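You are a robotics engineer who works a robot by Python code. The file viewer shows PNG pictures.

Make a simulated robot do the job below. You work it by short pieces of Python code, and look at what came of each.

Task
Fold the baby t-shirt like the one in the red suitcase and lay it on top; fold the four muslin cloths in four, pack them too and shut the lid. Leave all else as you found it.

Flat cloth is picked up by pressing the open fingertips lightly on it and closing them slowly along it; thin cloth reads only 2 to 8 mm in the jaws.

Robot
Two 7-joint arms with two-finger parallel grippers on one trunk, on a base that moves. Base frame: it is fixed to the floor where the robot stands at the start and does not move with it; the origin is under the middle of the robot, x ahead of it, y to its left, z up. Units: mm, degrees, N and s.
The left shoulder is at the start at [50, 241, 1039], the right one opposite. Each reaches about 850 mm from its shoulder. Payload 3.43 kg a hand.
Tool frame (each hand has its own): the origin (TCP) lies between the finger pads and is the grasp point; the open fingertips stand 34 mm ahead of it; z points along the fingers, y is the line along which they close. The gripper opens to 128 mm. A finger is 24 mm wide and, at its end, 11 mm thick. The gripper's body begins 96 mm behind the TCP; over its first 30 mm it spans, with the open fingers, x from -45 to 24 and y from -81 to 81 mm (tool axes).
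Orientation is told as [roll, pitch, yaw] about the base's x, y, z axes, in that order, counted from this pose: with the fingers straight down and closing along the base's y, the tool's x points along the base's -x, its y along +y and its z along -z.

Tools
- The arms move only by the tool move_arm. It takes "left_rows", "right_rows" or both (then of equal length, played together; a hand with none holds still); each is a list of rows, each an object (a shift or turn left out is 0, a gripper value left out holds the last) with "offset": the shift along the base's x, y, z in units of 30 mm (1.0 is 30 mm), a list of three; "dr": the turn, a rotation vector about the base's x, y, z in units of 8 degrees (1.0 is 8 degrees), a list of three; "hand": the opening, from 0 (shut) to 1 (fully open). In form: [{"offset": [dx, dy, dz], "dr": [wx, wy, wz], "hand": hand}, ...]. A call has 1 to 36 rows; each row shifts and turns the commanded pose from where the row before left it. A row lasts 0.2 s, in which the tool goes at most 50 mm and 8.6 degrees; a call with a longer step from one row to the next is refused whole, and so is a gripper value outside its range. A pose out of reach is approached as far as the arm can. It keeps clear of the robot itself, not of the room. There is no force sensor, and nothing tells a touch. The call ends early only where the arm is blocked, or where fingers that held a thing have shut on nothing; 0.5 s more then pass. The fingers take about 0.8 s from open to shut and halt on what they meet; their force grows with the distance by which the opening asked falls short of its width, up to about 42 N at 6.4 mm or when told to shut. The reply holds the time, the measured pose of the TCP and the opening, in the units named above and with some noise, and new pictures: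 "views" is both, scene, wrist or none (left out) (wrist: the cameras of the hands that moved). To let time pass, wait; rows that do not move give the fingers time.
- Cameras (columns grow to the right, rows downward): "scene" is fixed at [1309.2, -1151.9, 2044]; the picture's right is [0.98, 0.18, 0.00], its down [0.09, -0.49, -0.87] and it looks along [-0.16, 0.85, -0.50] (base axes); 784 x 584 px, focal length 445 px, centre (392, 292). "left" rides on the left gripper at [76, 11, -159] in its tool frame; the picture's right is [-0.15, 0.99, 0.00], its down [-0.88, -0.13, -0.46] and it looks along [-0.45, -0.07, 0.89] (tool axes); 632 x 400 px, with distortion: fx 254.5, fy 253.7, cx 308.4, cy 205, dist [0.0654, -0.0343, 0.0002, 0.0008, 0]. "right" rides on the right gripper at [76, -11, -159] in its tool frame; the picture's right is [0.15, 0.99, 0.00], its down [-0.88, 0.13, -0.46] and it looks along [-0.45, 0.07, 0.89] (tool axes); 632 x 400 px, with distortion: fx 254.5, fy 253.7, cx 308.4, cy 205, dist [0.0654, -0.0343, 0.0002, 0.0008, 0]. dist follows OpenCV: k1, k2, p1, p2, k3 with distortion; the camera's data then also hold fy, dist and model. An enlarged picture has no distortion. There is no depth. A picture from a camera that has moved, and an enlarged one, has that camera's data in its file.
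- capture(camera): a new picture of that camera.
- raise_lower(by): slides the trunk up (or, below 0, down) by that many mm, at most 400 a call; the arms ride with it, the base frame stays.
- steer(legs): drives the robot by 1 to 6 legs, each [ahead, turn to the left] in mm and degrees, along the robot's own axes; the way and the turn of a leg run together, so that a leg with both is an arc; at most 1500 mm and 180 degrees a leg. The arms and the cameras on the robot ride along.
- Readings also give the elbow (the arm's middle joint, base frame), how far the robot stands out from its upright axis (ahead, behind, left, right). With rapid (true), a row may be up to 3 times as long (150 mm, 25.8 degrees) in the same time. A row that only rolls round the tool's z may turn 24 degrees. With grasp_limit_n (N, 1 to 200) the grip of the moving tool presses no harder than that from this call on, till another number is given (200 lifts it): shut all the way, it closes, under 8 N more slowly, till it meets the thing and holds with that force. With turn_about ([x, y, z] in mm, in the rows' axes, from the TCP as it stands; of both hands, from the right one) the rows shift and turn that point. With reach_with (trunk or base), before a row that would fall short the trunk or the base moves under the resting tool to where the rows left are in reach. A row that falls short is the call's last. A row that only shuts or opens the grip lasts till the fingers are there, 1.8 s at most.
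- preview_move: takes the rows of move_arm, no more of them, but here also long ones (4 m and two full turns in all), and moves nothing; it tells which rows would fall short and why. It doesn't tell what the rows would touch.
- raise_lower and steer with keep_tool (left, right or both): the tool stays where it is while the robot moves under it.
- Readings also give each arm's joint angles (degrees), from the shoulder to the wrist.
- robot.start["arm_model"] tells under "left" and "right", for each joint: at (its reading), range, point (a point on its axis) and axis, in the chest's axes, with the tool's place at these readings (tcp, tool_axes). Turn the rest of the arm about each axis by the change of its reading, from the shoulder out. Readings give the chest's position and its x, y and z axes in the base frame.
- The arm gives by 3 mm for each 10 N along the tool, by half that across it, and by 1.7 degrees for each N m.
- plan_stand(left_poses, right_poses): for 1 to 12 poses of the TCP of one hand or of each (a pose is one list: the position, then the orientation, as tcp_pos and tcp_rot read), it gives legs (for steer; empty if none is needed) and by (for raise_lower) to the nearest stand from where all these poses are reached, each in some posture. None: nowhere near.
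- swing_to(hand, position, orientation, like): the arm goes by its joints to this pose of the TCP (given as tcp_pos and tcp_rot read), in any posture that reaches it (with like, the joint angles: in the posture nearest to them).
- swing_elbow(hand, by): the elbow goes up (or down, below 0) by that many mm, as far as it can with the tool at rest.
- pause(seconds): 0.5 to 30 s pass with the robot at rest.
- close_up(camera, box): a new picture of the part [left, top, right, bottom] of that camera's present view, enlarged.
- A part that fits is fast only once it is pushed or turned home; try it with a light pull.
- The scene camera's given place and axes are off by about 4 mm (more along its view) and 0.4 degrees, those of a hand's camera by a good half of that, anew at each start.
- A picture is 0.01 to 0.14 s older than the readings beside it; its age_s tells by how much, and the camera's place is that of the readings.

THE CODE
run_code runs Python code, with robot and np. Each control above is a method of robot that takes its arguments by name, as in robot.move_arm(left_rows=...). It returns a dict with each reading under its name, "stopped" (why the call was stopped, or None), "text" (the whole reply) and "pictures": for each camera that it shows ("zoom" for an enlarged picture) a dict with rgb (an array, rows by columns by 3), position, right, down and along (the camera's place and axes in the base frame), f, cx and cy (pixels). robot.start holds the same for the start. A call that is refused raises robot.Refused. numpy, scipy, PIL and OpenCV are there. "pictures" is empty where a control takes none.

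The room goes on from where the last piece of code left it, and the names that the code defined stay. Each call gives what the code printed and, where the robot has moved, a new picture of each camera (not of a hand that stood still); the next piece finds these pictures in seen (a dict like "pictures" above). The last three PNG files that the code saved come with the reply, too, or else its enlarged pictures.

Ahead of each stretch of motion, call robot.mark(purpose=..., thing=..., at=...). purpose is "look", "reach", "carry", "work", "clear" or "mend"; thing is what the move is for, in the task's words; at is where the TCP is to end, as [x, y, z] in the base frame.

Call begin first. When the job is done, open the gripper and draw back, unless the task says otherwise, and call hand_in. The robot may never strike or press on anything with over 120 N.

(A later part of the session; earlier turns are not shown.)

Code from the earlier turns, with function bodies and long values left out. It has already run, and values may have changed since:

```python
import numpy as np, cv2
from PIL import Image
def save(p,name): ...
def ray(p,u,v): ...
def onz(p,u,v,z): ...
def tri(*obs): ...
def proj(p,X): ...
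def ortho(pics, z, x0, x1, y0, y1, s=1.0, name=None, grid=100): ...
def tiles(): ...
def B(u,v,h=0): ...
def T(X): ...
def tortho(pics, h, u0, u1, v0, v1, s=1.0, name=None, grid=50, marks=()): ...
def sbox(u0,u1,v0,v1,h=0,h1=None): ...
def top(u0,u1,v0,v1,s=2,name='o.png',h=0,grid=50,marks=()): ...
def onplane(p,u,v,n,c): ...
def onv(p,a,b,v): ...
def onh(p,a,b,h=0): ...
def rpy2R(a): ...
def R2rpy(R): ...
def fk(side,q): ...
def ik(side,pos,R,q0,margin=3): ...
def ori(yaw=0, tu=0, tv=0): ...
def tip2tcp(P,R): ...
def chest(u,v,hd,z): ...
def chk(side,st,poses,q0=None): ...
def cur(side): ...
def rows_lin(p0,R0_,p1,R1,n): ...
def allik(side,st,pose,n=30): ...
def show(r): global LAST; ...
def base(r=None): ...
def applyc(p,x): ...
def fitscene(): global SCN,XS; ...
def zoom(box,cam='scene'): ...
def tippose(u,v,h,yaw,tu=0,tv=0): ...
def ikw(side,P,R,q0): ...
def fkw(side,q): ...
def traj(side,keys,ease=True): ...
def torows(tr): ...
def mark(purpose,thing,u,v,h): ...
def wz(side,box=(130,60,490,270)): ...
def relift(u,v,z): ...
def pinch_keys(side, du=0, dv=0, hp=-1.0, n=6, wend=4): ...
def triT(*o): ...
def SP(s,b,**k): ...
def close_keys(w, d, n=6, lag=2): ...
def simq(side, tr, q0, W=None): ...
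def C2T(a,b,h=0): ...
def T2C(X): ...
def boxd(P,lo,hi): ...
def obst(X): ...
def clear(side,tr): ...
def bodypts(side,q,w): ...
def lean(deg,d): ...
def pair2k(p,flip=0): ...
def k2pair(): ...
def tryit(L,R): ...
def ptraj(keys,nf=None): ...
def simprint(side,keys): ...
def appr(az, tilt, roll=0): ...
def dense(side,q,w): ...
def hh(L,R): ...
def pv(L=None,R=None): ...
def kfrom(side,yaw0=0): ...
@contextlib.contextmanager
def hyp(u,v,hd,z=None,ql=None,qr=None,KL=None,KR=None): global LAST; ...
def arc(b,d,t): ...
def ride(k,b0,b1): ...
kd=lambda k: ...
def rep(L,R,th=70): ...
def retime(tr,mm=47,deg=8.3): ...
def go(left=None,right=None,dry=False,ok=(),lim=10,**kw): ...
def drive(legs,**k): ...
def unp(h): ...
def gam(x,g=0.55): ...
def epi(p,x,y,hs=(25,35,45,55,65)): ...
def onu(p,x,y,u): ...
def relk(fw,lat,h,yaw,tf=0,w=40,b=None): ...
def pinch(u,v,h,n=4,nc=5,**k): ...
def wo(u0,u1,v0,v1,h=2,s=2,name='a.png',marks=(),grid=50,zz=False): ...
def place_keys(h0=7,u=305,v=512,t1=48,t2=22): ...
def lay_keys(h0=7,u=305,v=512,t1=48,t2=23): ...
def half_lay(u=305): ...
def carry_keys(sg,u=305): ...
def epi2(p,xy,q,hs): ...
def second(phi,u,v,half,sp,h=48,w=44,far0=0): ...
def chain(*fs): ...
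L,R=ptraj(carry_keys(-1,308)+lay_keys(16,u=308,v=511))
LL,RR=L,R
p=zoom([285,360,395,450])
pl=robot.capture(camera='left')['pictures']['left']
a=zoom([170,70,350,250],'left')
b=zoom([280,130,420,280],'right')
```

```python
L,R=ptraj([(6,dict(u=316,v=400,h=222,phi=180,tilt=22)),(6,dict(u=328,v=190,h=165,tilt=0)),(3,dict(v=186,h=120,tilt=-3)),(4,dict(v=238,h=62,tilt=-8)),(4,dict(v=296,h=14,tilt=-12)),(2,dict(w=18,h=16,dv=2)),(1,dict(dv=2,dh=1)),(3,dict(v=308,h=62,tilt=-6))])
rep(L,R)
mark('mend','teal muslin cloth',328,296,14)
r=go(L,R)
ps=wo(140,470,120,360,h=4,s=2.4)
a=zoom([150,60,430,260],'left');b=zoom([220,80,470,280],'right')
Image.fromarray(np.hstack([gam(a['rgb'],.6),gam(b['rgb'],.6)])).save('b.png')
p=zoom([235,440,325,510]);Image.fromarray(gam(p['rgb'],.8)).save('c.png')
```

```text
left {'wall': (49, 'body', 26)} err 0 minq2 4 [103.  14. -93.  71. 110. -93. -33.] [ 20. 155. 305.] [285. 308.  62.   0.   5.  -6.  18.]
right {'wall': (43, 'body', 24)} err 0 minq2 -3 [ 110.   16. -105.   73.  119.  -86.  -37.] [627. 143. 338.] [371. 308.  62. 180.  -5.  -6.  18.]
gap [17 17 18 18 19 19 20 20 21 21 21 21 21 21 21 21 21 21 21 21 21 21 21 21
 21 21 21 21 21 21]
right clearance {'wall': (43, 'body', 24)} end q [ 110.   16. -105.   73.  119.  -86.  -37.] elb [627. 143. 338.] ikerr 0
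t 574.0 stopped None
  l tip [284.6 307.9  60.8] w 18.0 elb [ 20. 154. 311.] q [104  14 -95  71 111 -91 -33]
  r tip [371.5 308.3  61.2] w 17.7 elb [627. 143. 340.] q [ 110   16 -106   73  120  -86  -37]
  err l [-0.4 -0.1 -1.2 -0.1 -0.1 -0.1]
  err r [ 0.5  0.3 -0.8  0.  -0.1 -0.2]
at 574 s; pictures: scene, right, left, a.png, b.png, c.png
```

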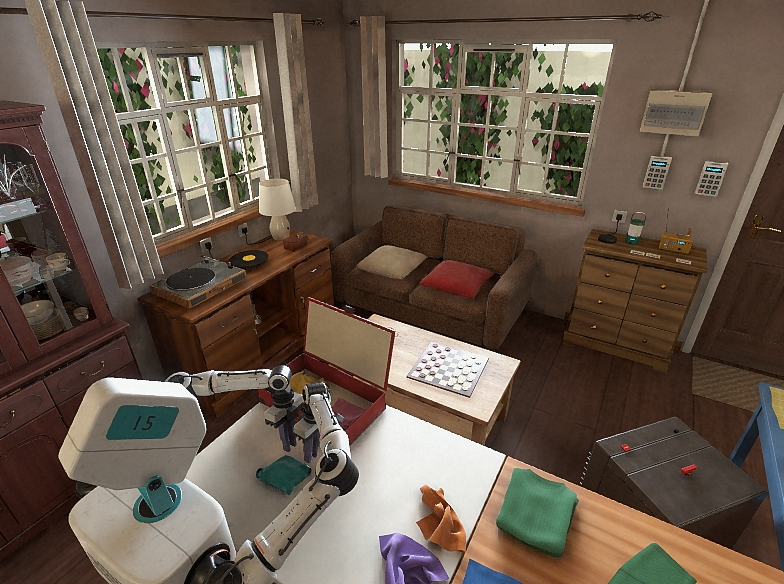

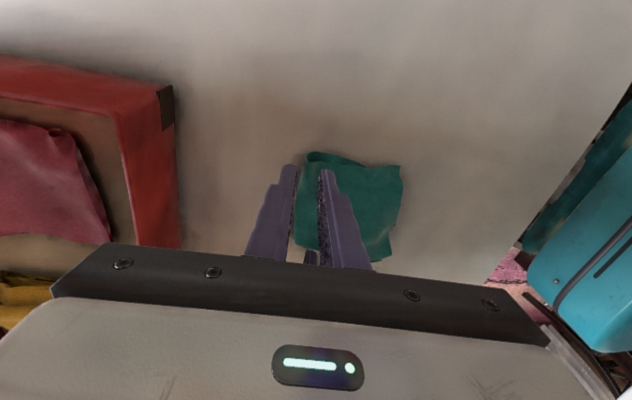

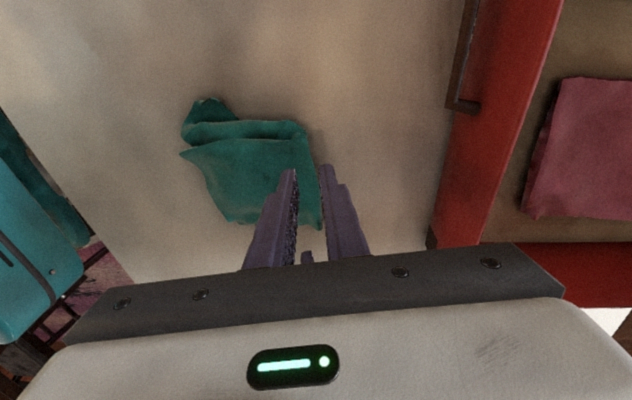

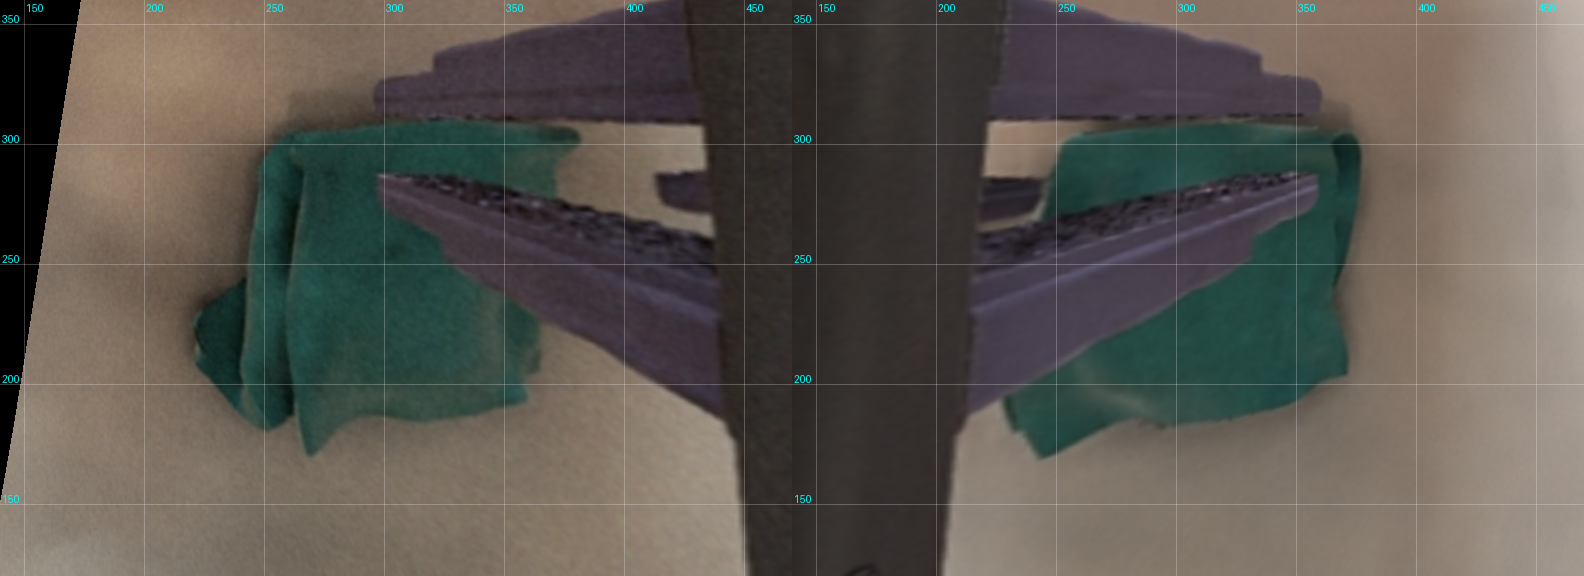

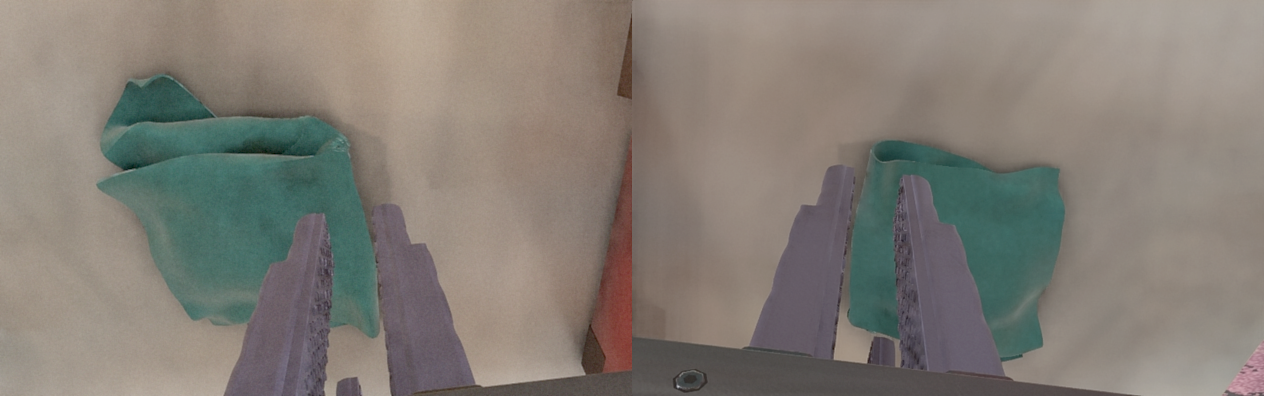

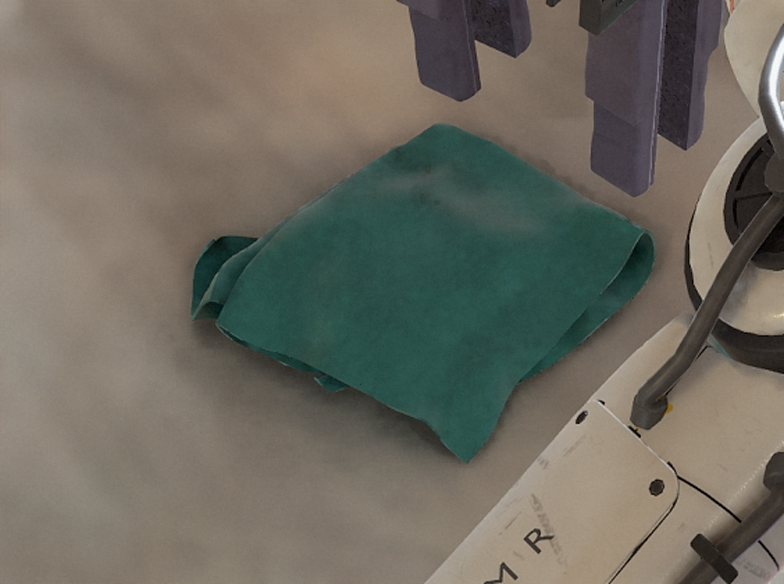

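```python
a=zoom([170,85,300,175],'left')
Image.fromarray(gam(a['rgb'],.55)).resize((a['rgb'].shape[1]*2,a['rgb'].shape[0]*2),Image.BICUBIC).save('a.png')
p=zoom([252,462,292,492]);Image.fromarray(gam(p['rgb'],.55)).save('c.png')
b=zoom([340,200,420,270],'right');Image.fromarray(gam(b['rgb'],.55)).save('b.png')
```

```text
at 574 s; pictures: a.png, c.png, b.png
```

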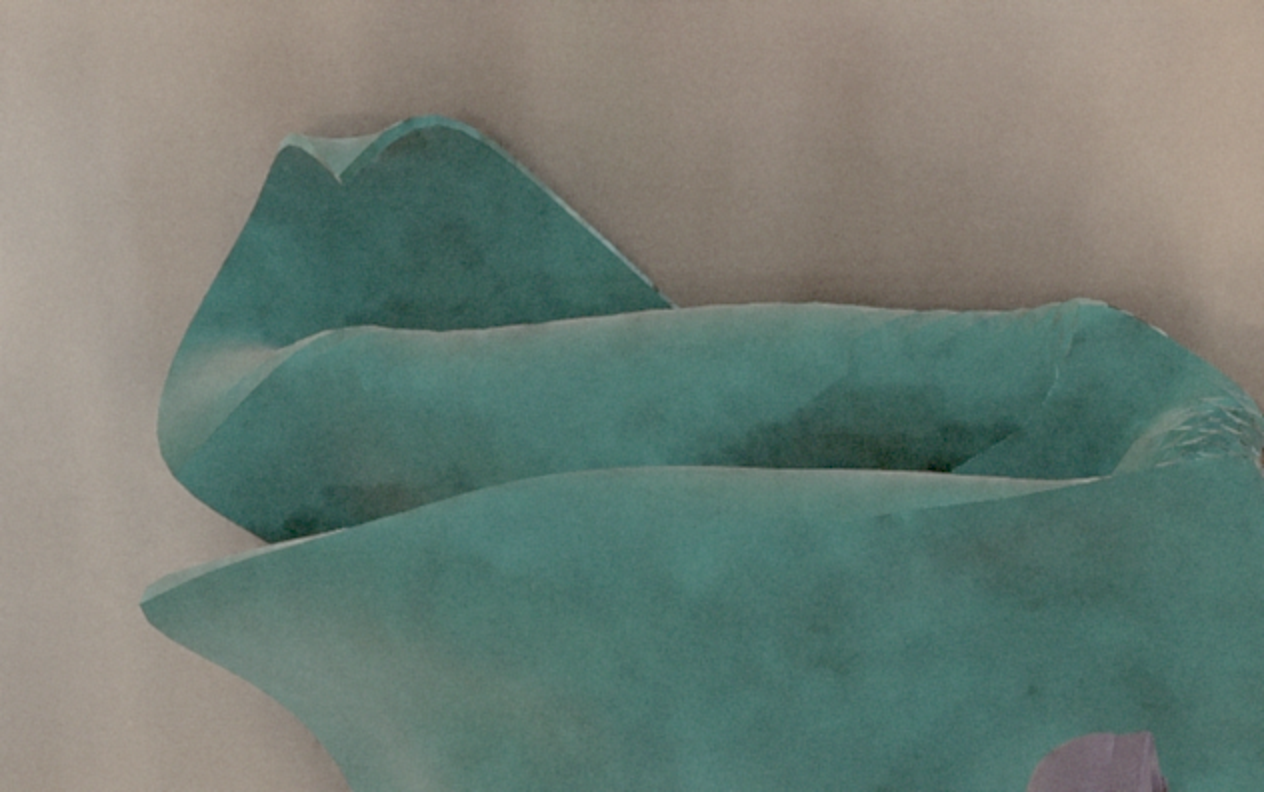

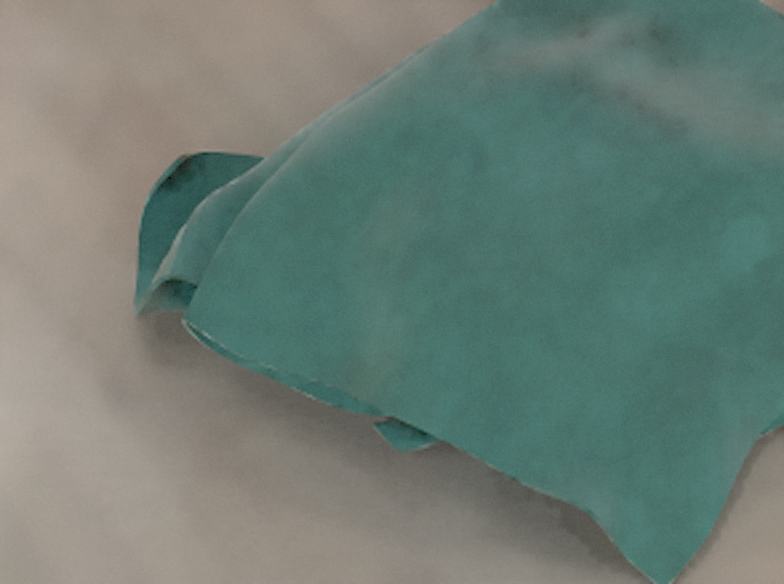

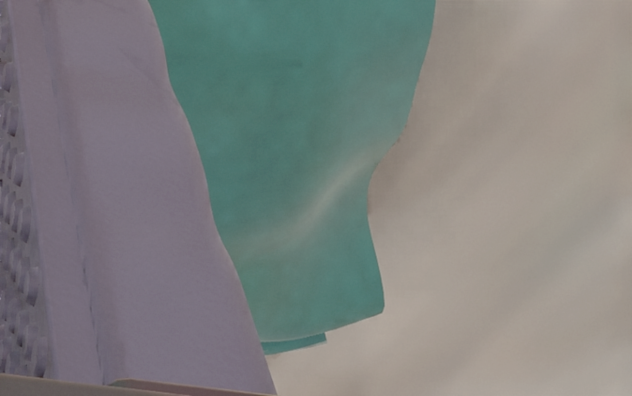

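```python
ps_=zoom([268,466,308,496]);Image.fromarray(gam(ps_['rgb'],.55)).save('c.png')
pb=zoom([350,140,420,200],'right');Image.fromarray(gam(pb['rgb'],.5)).save('b.png')
pa=zoom([200,195,270,245],'left');Image.fromarray(gam(pa['rgb'],.5)).save('a.png');print(pb['rgb'].shape,pa['rgb'].shape)
```

```text
(396, 632, 3) (396, 632, 3)
at 574 s; pictures: c.png, b.png, a.png
```

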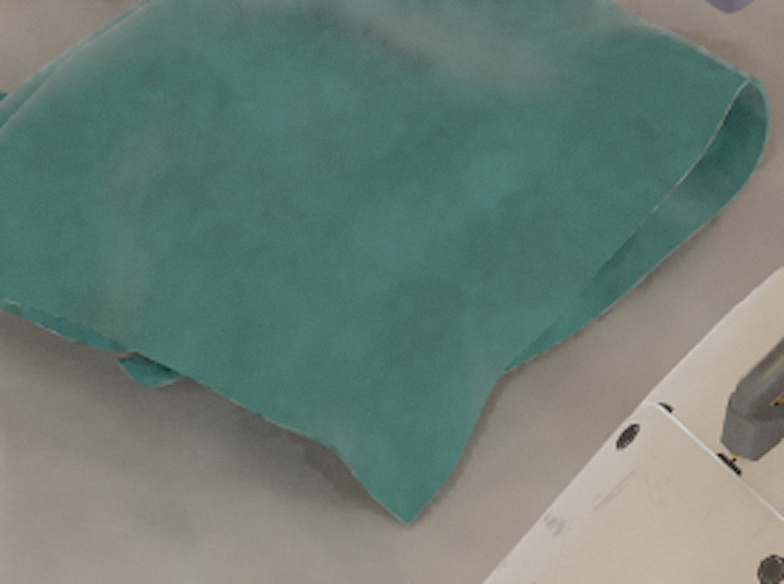

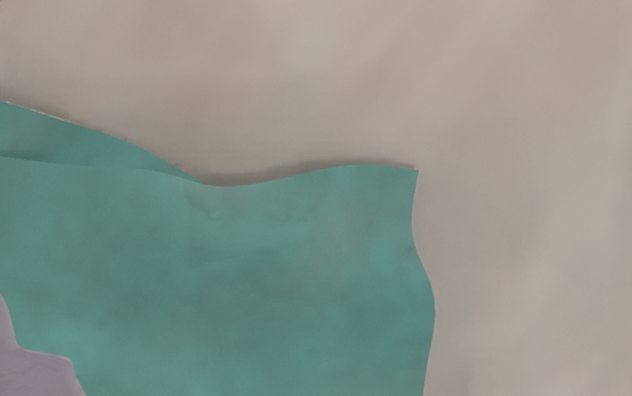

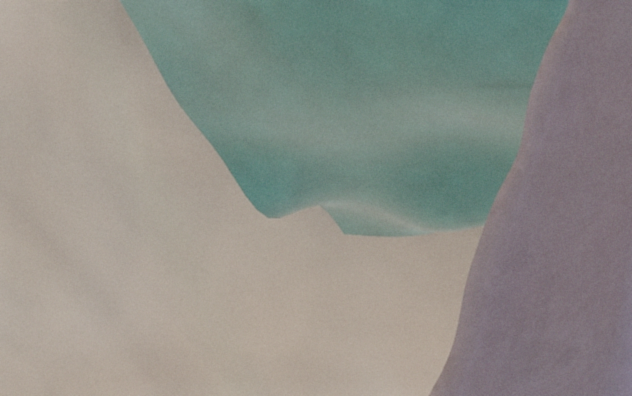

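```python
Rk=[(6,dict(u=357,v=222,h=45,yaw=218,tu=0,tv=0,w=31))]+pinch(356,218,-1.5,n=2,yaw=225)
Lk=[(8,dict(u=190,v=235,h=75,yaw=20,tu=10,tv=0,w=30))]
hh(Lk,Rk)
mark('mend','teal muslin cloth',356,218,-1)
r=go(Lk,Rk)
ps=wo(140,470,120,360,h=4,s=2.4)
```

```text
gap [21 24 29 38 45 53 61 68 76 79 81 81 81 81 81 81 81 81 81]
t 582.6 stopped None
  l tip [189.9 234.4  74.1] w 29.6 elb [-117.   85.  320.] q [110  43 -96 107 110 -84  -6]
  r tip [355.3 218.9   3.3] w 7.8 elb [640. 140. 336.] q [ 110   18 -106  102  106  -77  -56]
  err l [-0.1 -0.6 -0.9 -0.1  0.  -0.1]
  err r [-0.7  0.9  4.3  0.2 -0.   0.7]
at 583 s; pictures: scene, right, left, a.png
```

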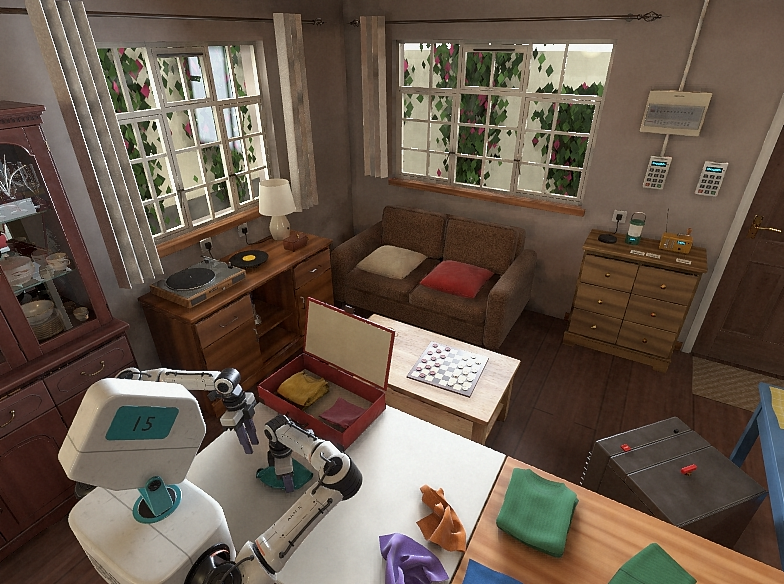

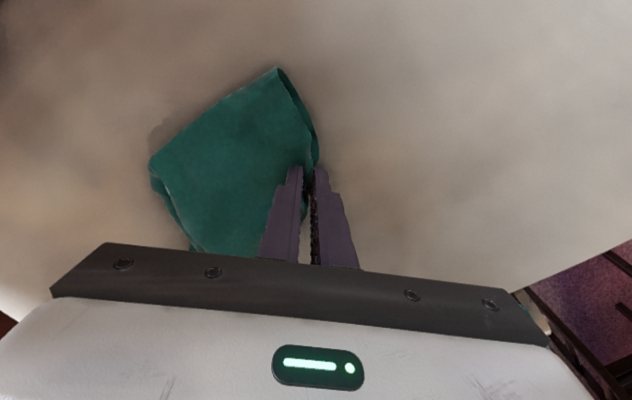

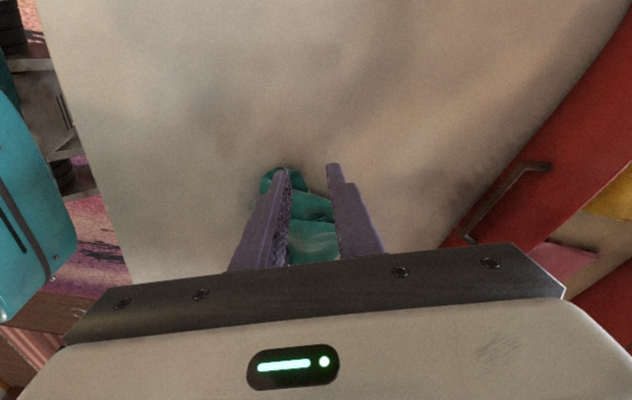

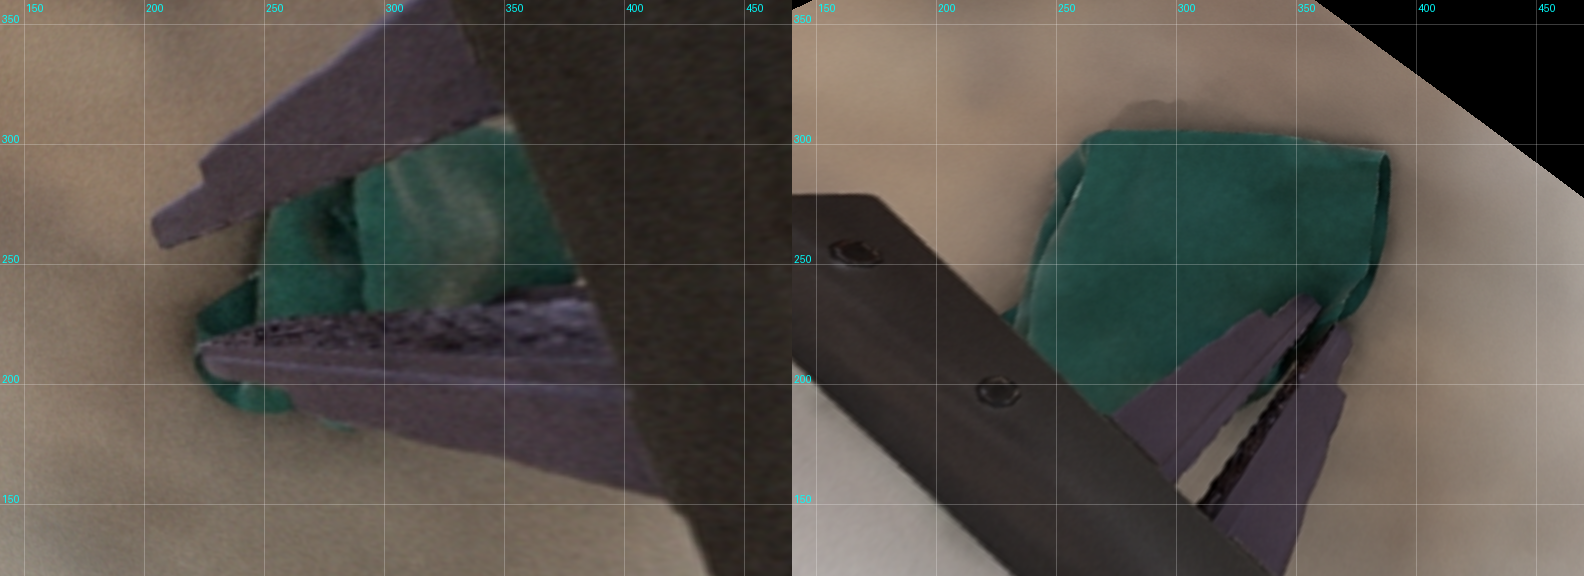

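```python
mark('mend','teal muslin cloth',385,245,85)
r=go(None,[(5,dict(u=385,v=240,h=85,yaw=215))])
ps=wo(140,470,120,360,h=4,s=2.4)
a=zoom([200,70,420,250],'right');b=zoom([220,130,400,280],'left')
Image.fromarray(np.hstack([gam(a['rgb'],.6),gam(b['rgb'],.6)])).save('b.png')
p=zoom([245,440,335,510]);Image.fromarray(gam(p['rgb'],.7)).save('c.png')
```

```text
t 584.1 stopped None
  l tip [190.  234.8  73.9] w 29.6 elb [-117.   85.  320.] q [110  43 -96 107 110 -84  -6]
  r tip [385.4 239.2  84.1] w 2.9 elb [660. 121. 368.] q [ 116   22 -102   96  114  -86  -55]
  err r [ 0.4 -0.8 -0.9  0.1  0.2 -0.1]
at 584 s; pictures: scene, right, a.png, b.png, c.png
```

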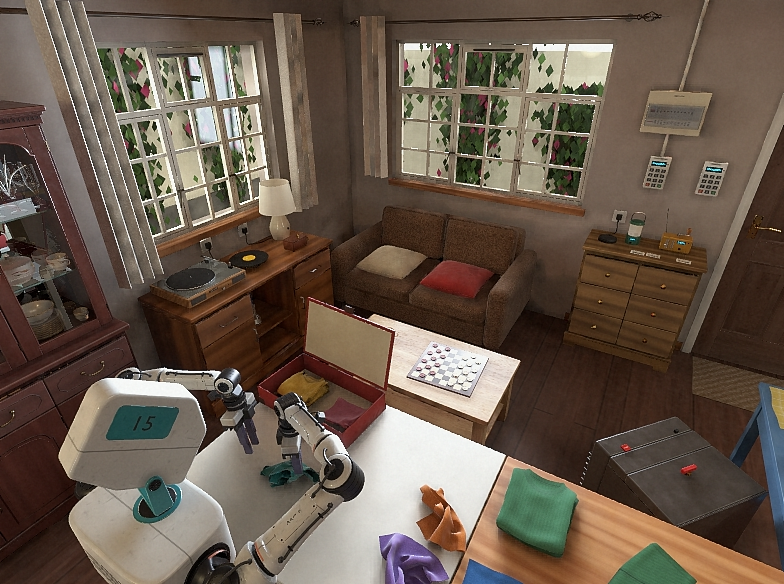

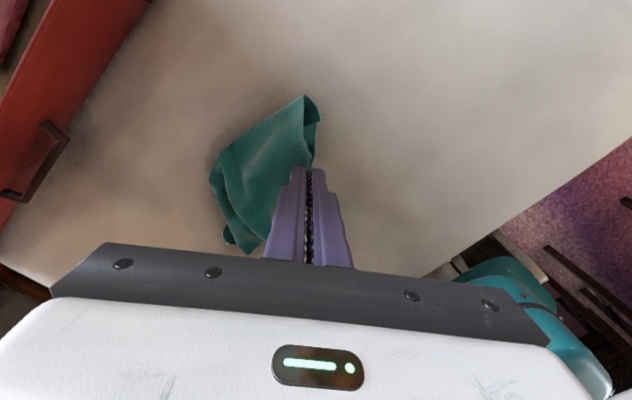

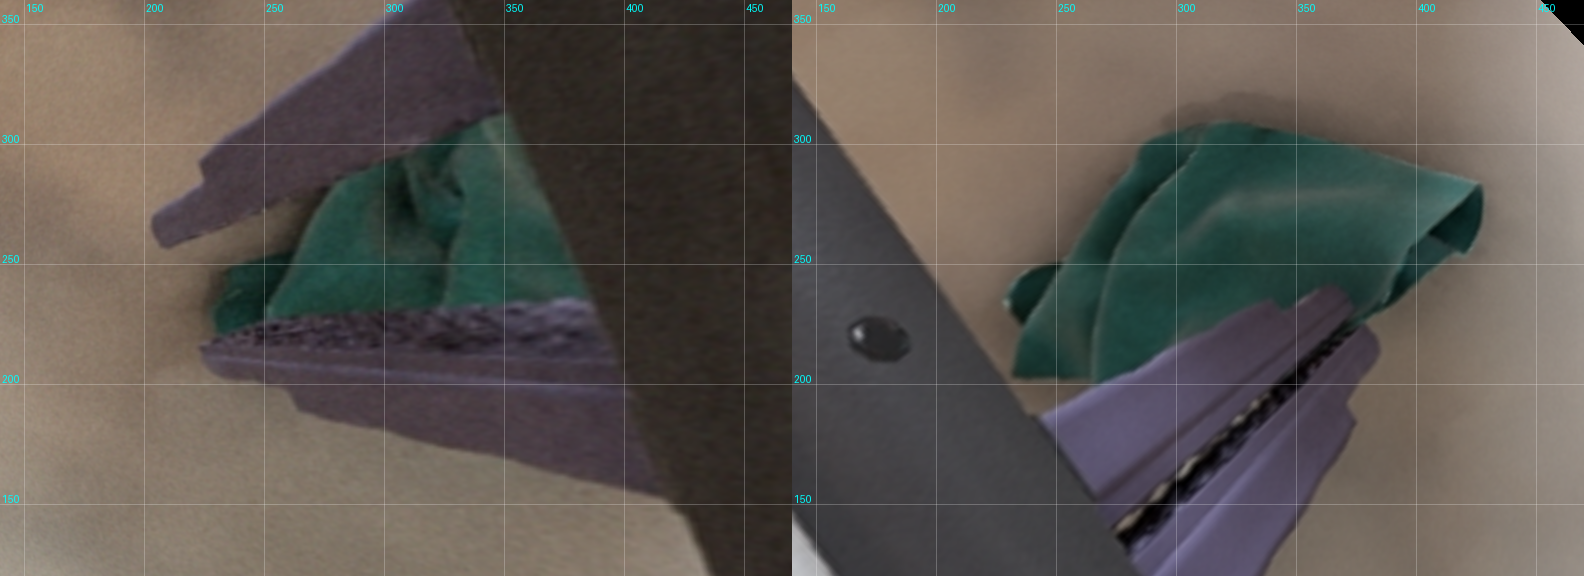

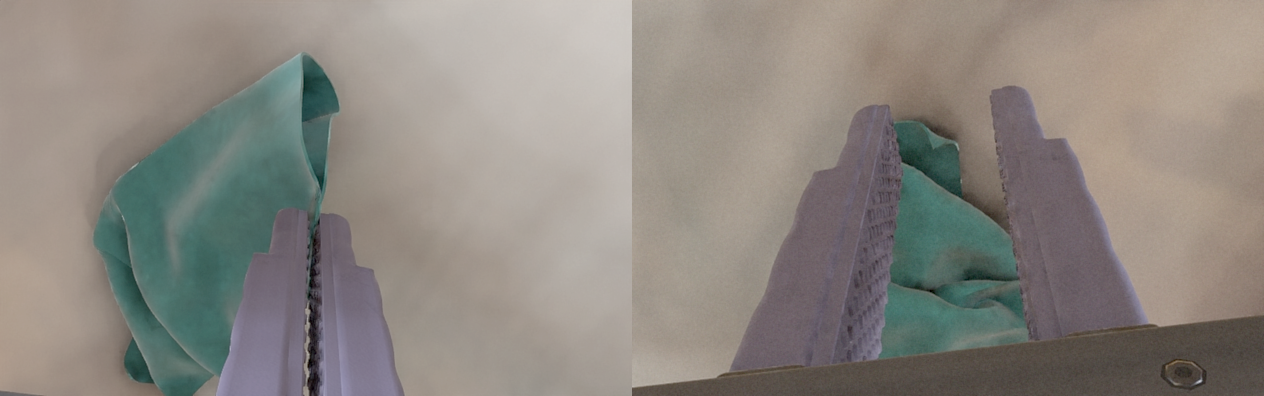

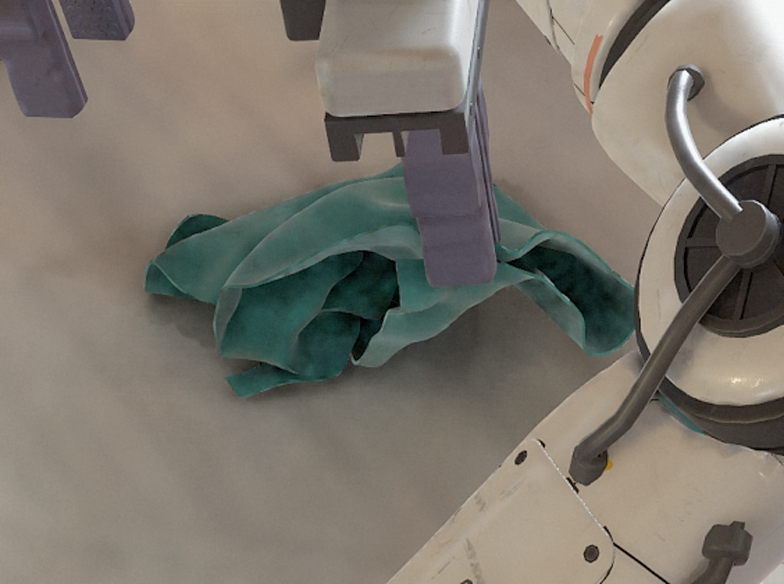

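```python
a=zoom([270,155,350,225],'left');Image.fromarray(gam(a['rgb'],.5)).save('a.png')
p=zoom([258,458,308,492]);Image.fromarray(gam(p['rgb'],.55)).save('c.png')
b=zoom([200,205,270,265],'right');Image.fromarray(gam(b['rgb'],.5)).save('b.png')
```

```text
at 584 s; pictures: a.png, c.png, b.png
```

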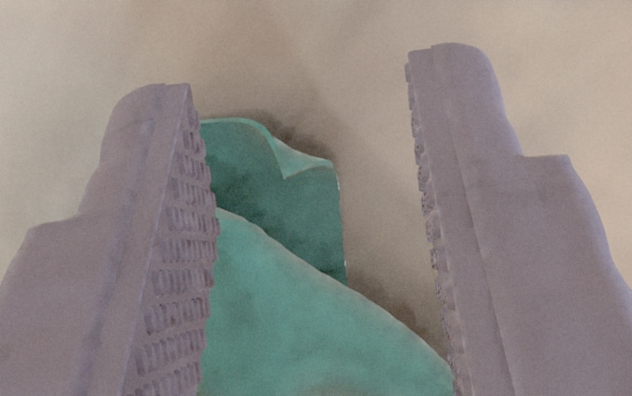

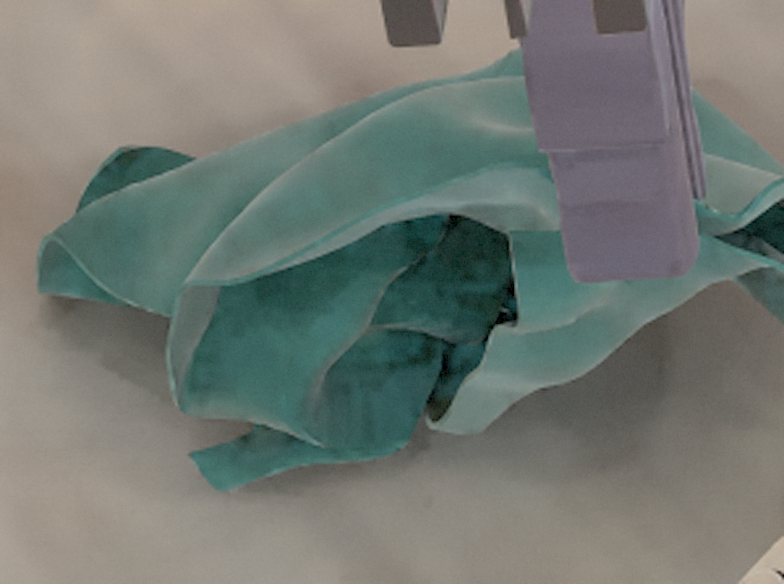

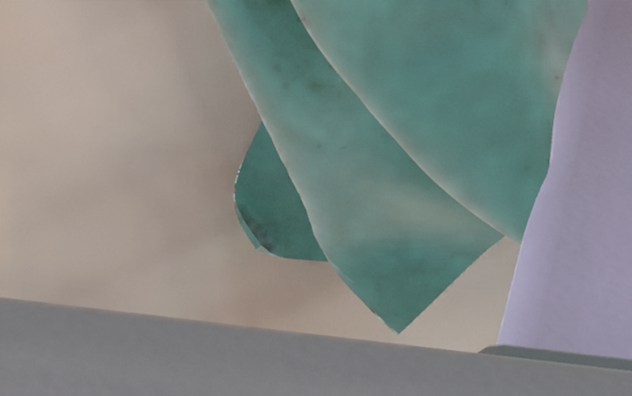

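```python
Rk=[(8,dict(u=345,v=235,h=315,yaw=190))]
Lk=[(8,dict(u=150,v=235,h=85,yaw=5,tu=28,w=30))]
hh(Lk,Rk)
mark('mend','teal muslin cloth',345,235,315)
r=go(Lk,Rk)
p=zoom([225,400,335,500]);Image.fromarray(gam(p['rgb'],.7)).save('c.png')
a=zoom([200,70,420,250],'right');b=zoom([180,100,440,280],'left')
Image.fromarray(np.hstack([gam(a['rgb'],.6),gam(b['rgb'],.6)])).save('b.png')
```

```text
gap [115 120 131 148 172 187 202 215 223]
t 586.2 stopped None
  l tip [150.1 235.   84. ] w 29.6 elb [-184.   20.  276.] q [102  61 -90 108 118 -77 -38]
  r tip [344.7 234.3 314.3] w 2.6 elb [567.  76. 459.] q [ 135    5  -96   57  131 -112  -42]
  err l [ 0.1  0.  -1.   0.1  0.1  0.2]
  err r [-0.3 -0.7 -0.7  0.1 -0.2 -0.2]
at 588 s; pictures: scene, right, left, c.png, b.png
```

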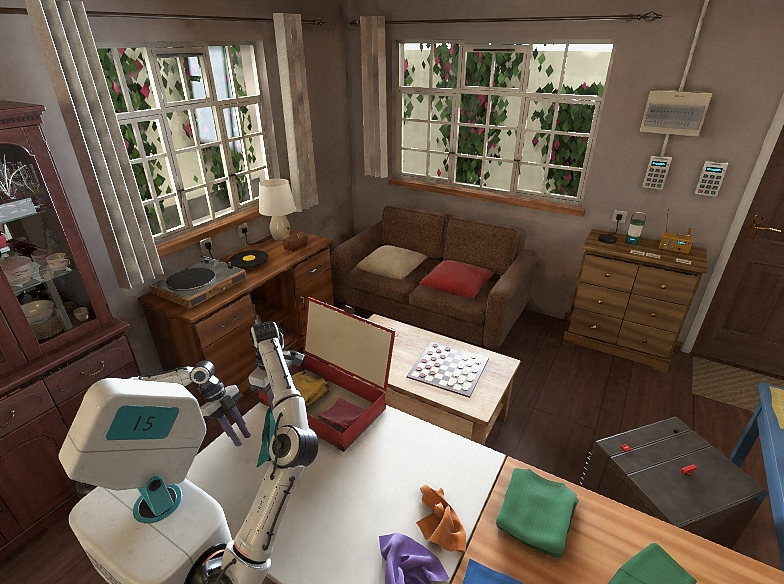

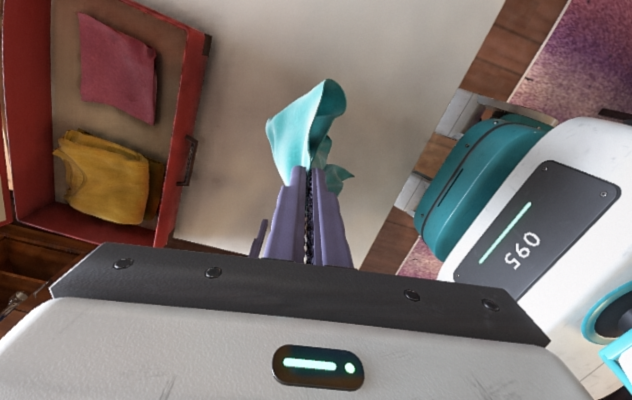

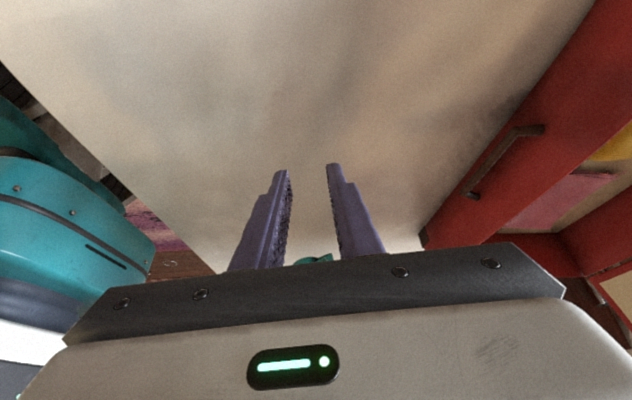

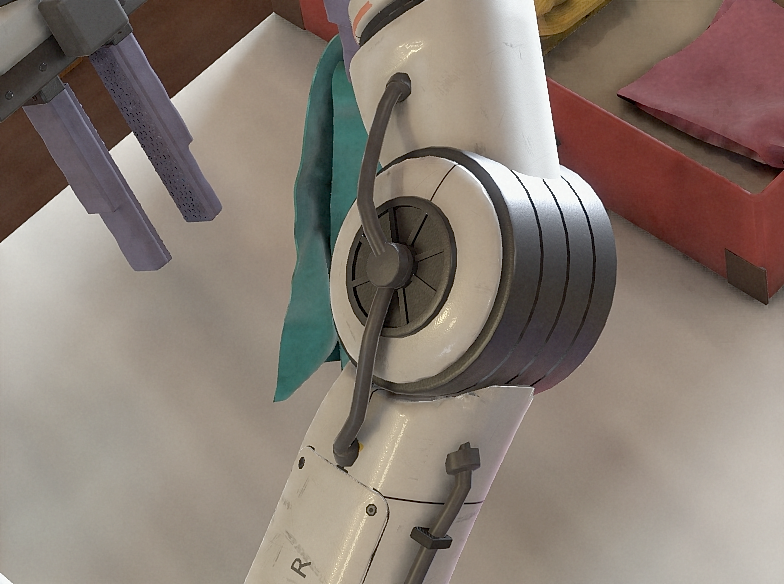

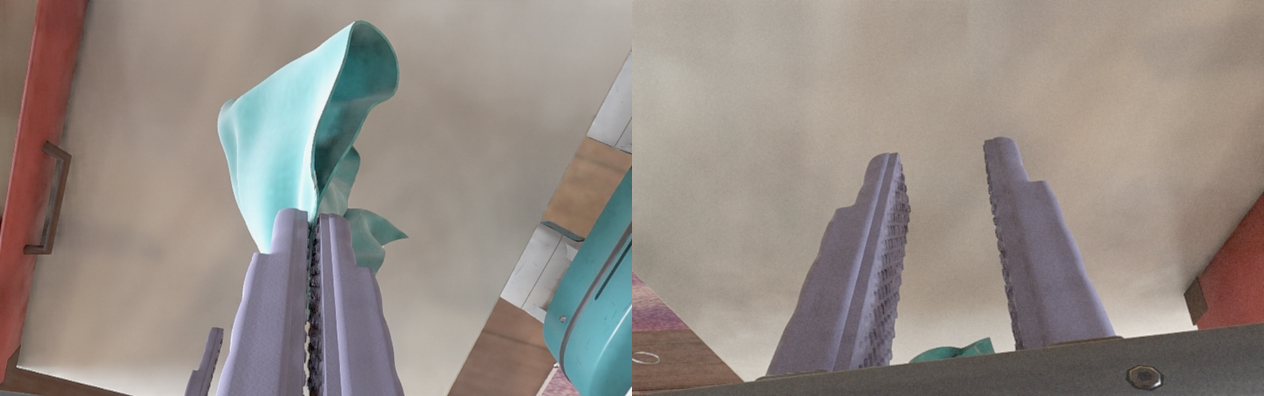

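```python
Rk=[(3,dict(u=362,v=238,h=250)),(5,dict(u=465,v=245,h=135,yaw=185)),(5,dict(u=560,v=250,h=50,yaw=180))]
Lk=[(5,dict(dh=0)),(8,dict(u=270,v=235,h=80,yaw=0,tu=8,w=30))]
hh(Lk,Rk)
mark('mend','teal muslin cloth',560,250,50)
r=go(Lk,Rk)
ps=wo(220,640,100,380,h=3,s=2)
p=zoom([260,450,360,530]);Image.fromarray(gam(p['rgb'],.7)).save('c.png')
```

```text
gap [223 220 218 222 233 246 253 253 246 237 230 226 222 219]
t 591.8 stopped None
  l tip [269.9 234.6  78.7] w 29.6 elb [-48. 125. 333.] q [110  28 -95 100 110 -84 -18]
  r tip [560.1 249.7  48.7] w 2.6 elb [782.  48. 341.] q [ 120   49 -114  105  108  -85  -39]
  err l [-0.1 -0.4 -1.3  0.1  0.2 -0.2]
  err r [ 0.1 -0.3 -1.3 -0.1 -0.1 -0.1]
at 592 s; pictures: scene, right, left, a.png, c.png
```

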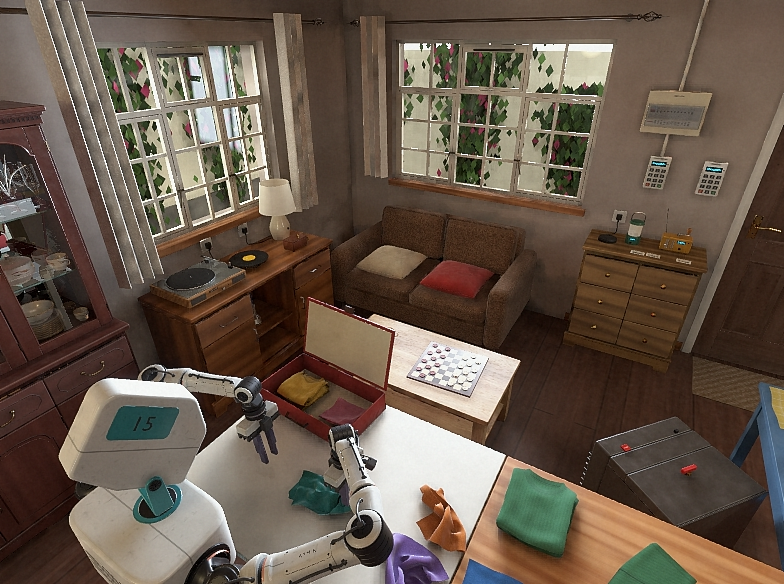

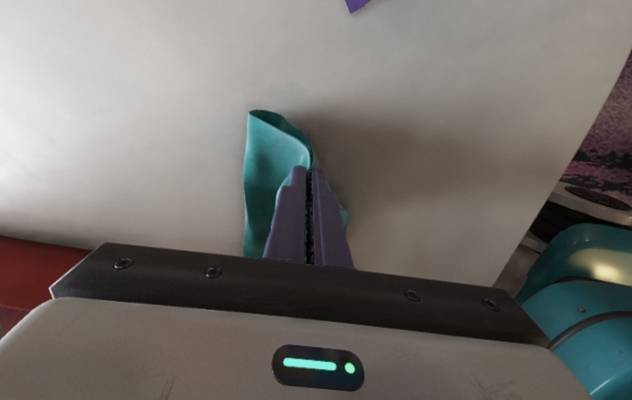

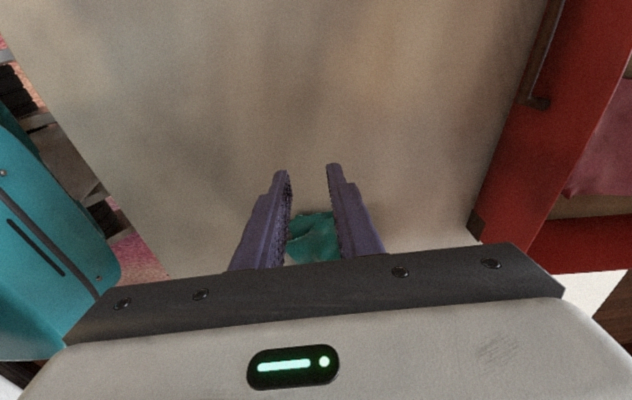

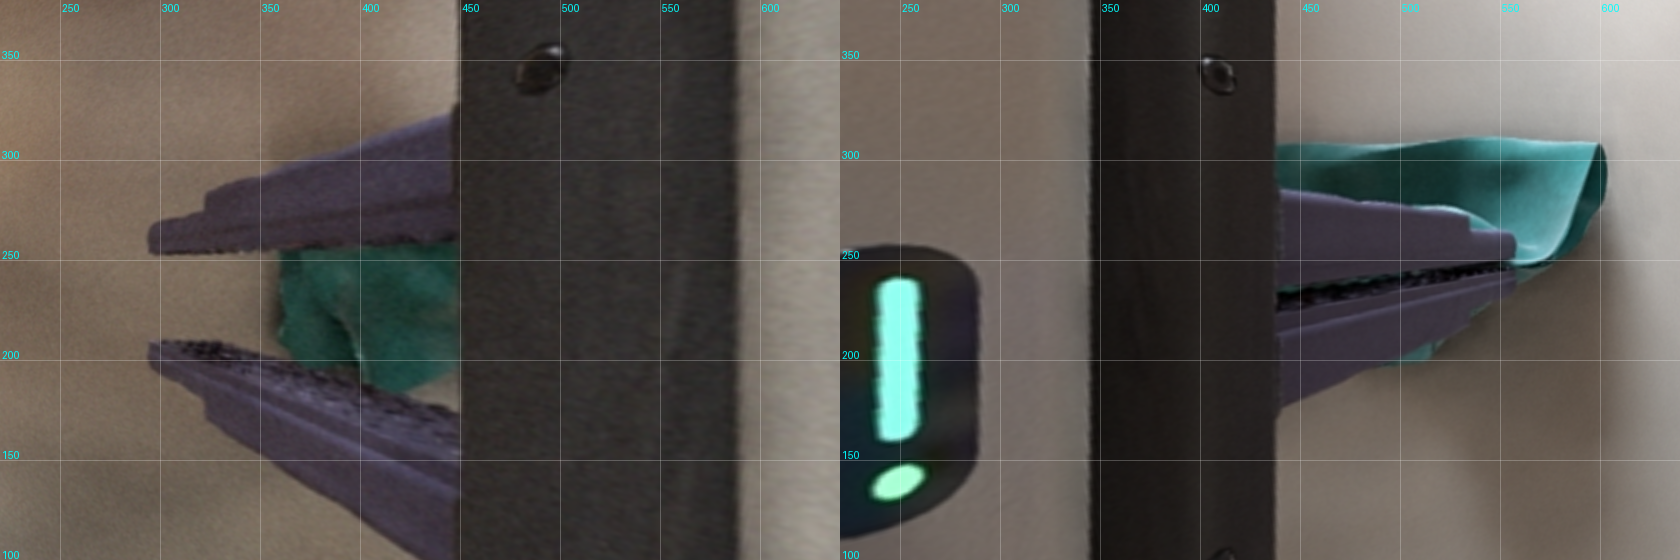

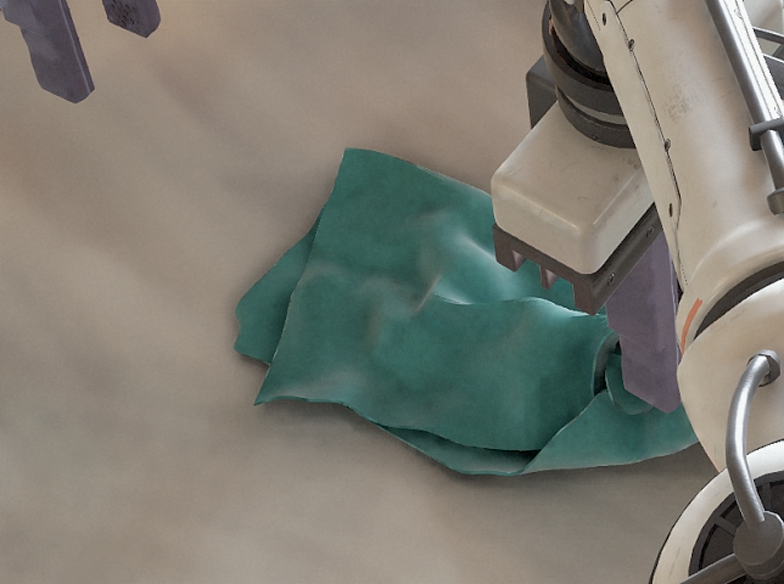

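```python
p=top(330,620,140,340,s=3,name='c.png',h=3)
Rk=[(2,dict(h=30,u=566)),(2,dict(w=24)),(1,dict(dh=4)),(3,dict(u=545,v=240,h=72,yaw=172)),(7,dict(u=420,v=197,h=50,yaw=135,w=30))]
Lk=[(6,dict(dh=0)),(9,dict(u=262,v=225,h=70,yaw=70,tu=6,w=30))]
hh(Lk,Rk)
mark('mend','teal muslin cloth',420,197,50)
r=go(Lk,Rk)
ps=wo(300,560,110,340,h=3,s=3)
```

```text
gap [219 222 225 225 225 225 221 211 198 181 157 119  87  65  47  35]
t 600.6 stopped None
  l tip [261.4 224.8  69. ] w 29.6 elb [-46. 115. 360.] q [ 116   27 -103  103  114  -78   52]
  r tip [419.8 196.7  49.5] w 30.7 elb [694.  94. 389.] q [ 124   29 -114  111  116  -75   28]
  err l [-0.6 -0.2 -1.   0.1  0.1  0.1]
  err r [-0.2 -0.3 -0.5 -0.1  0.1 -0.2]
at 601 s; pictures: scene, right, left, c.png, a.png
```

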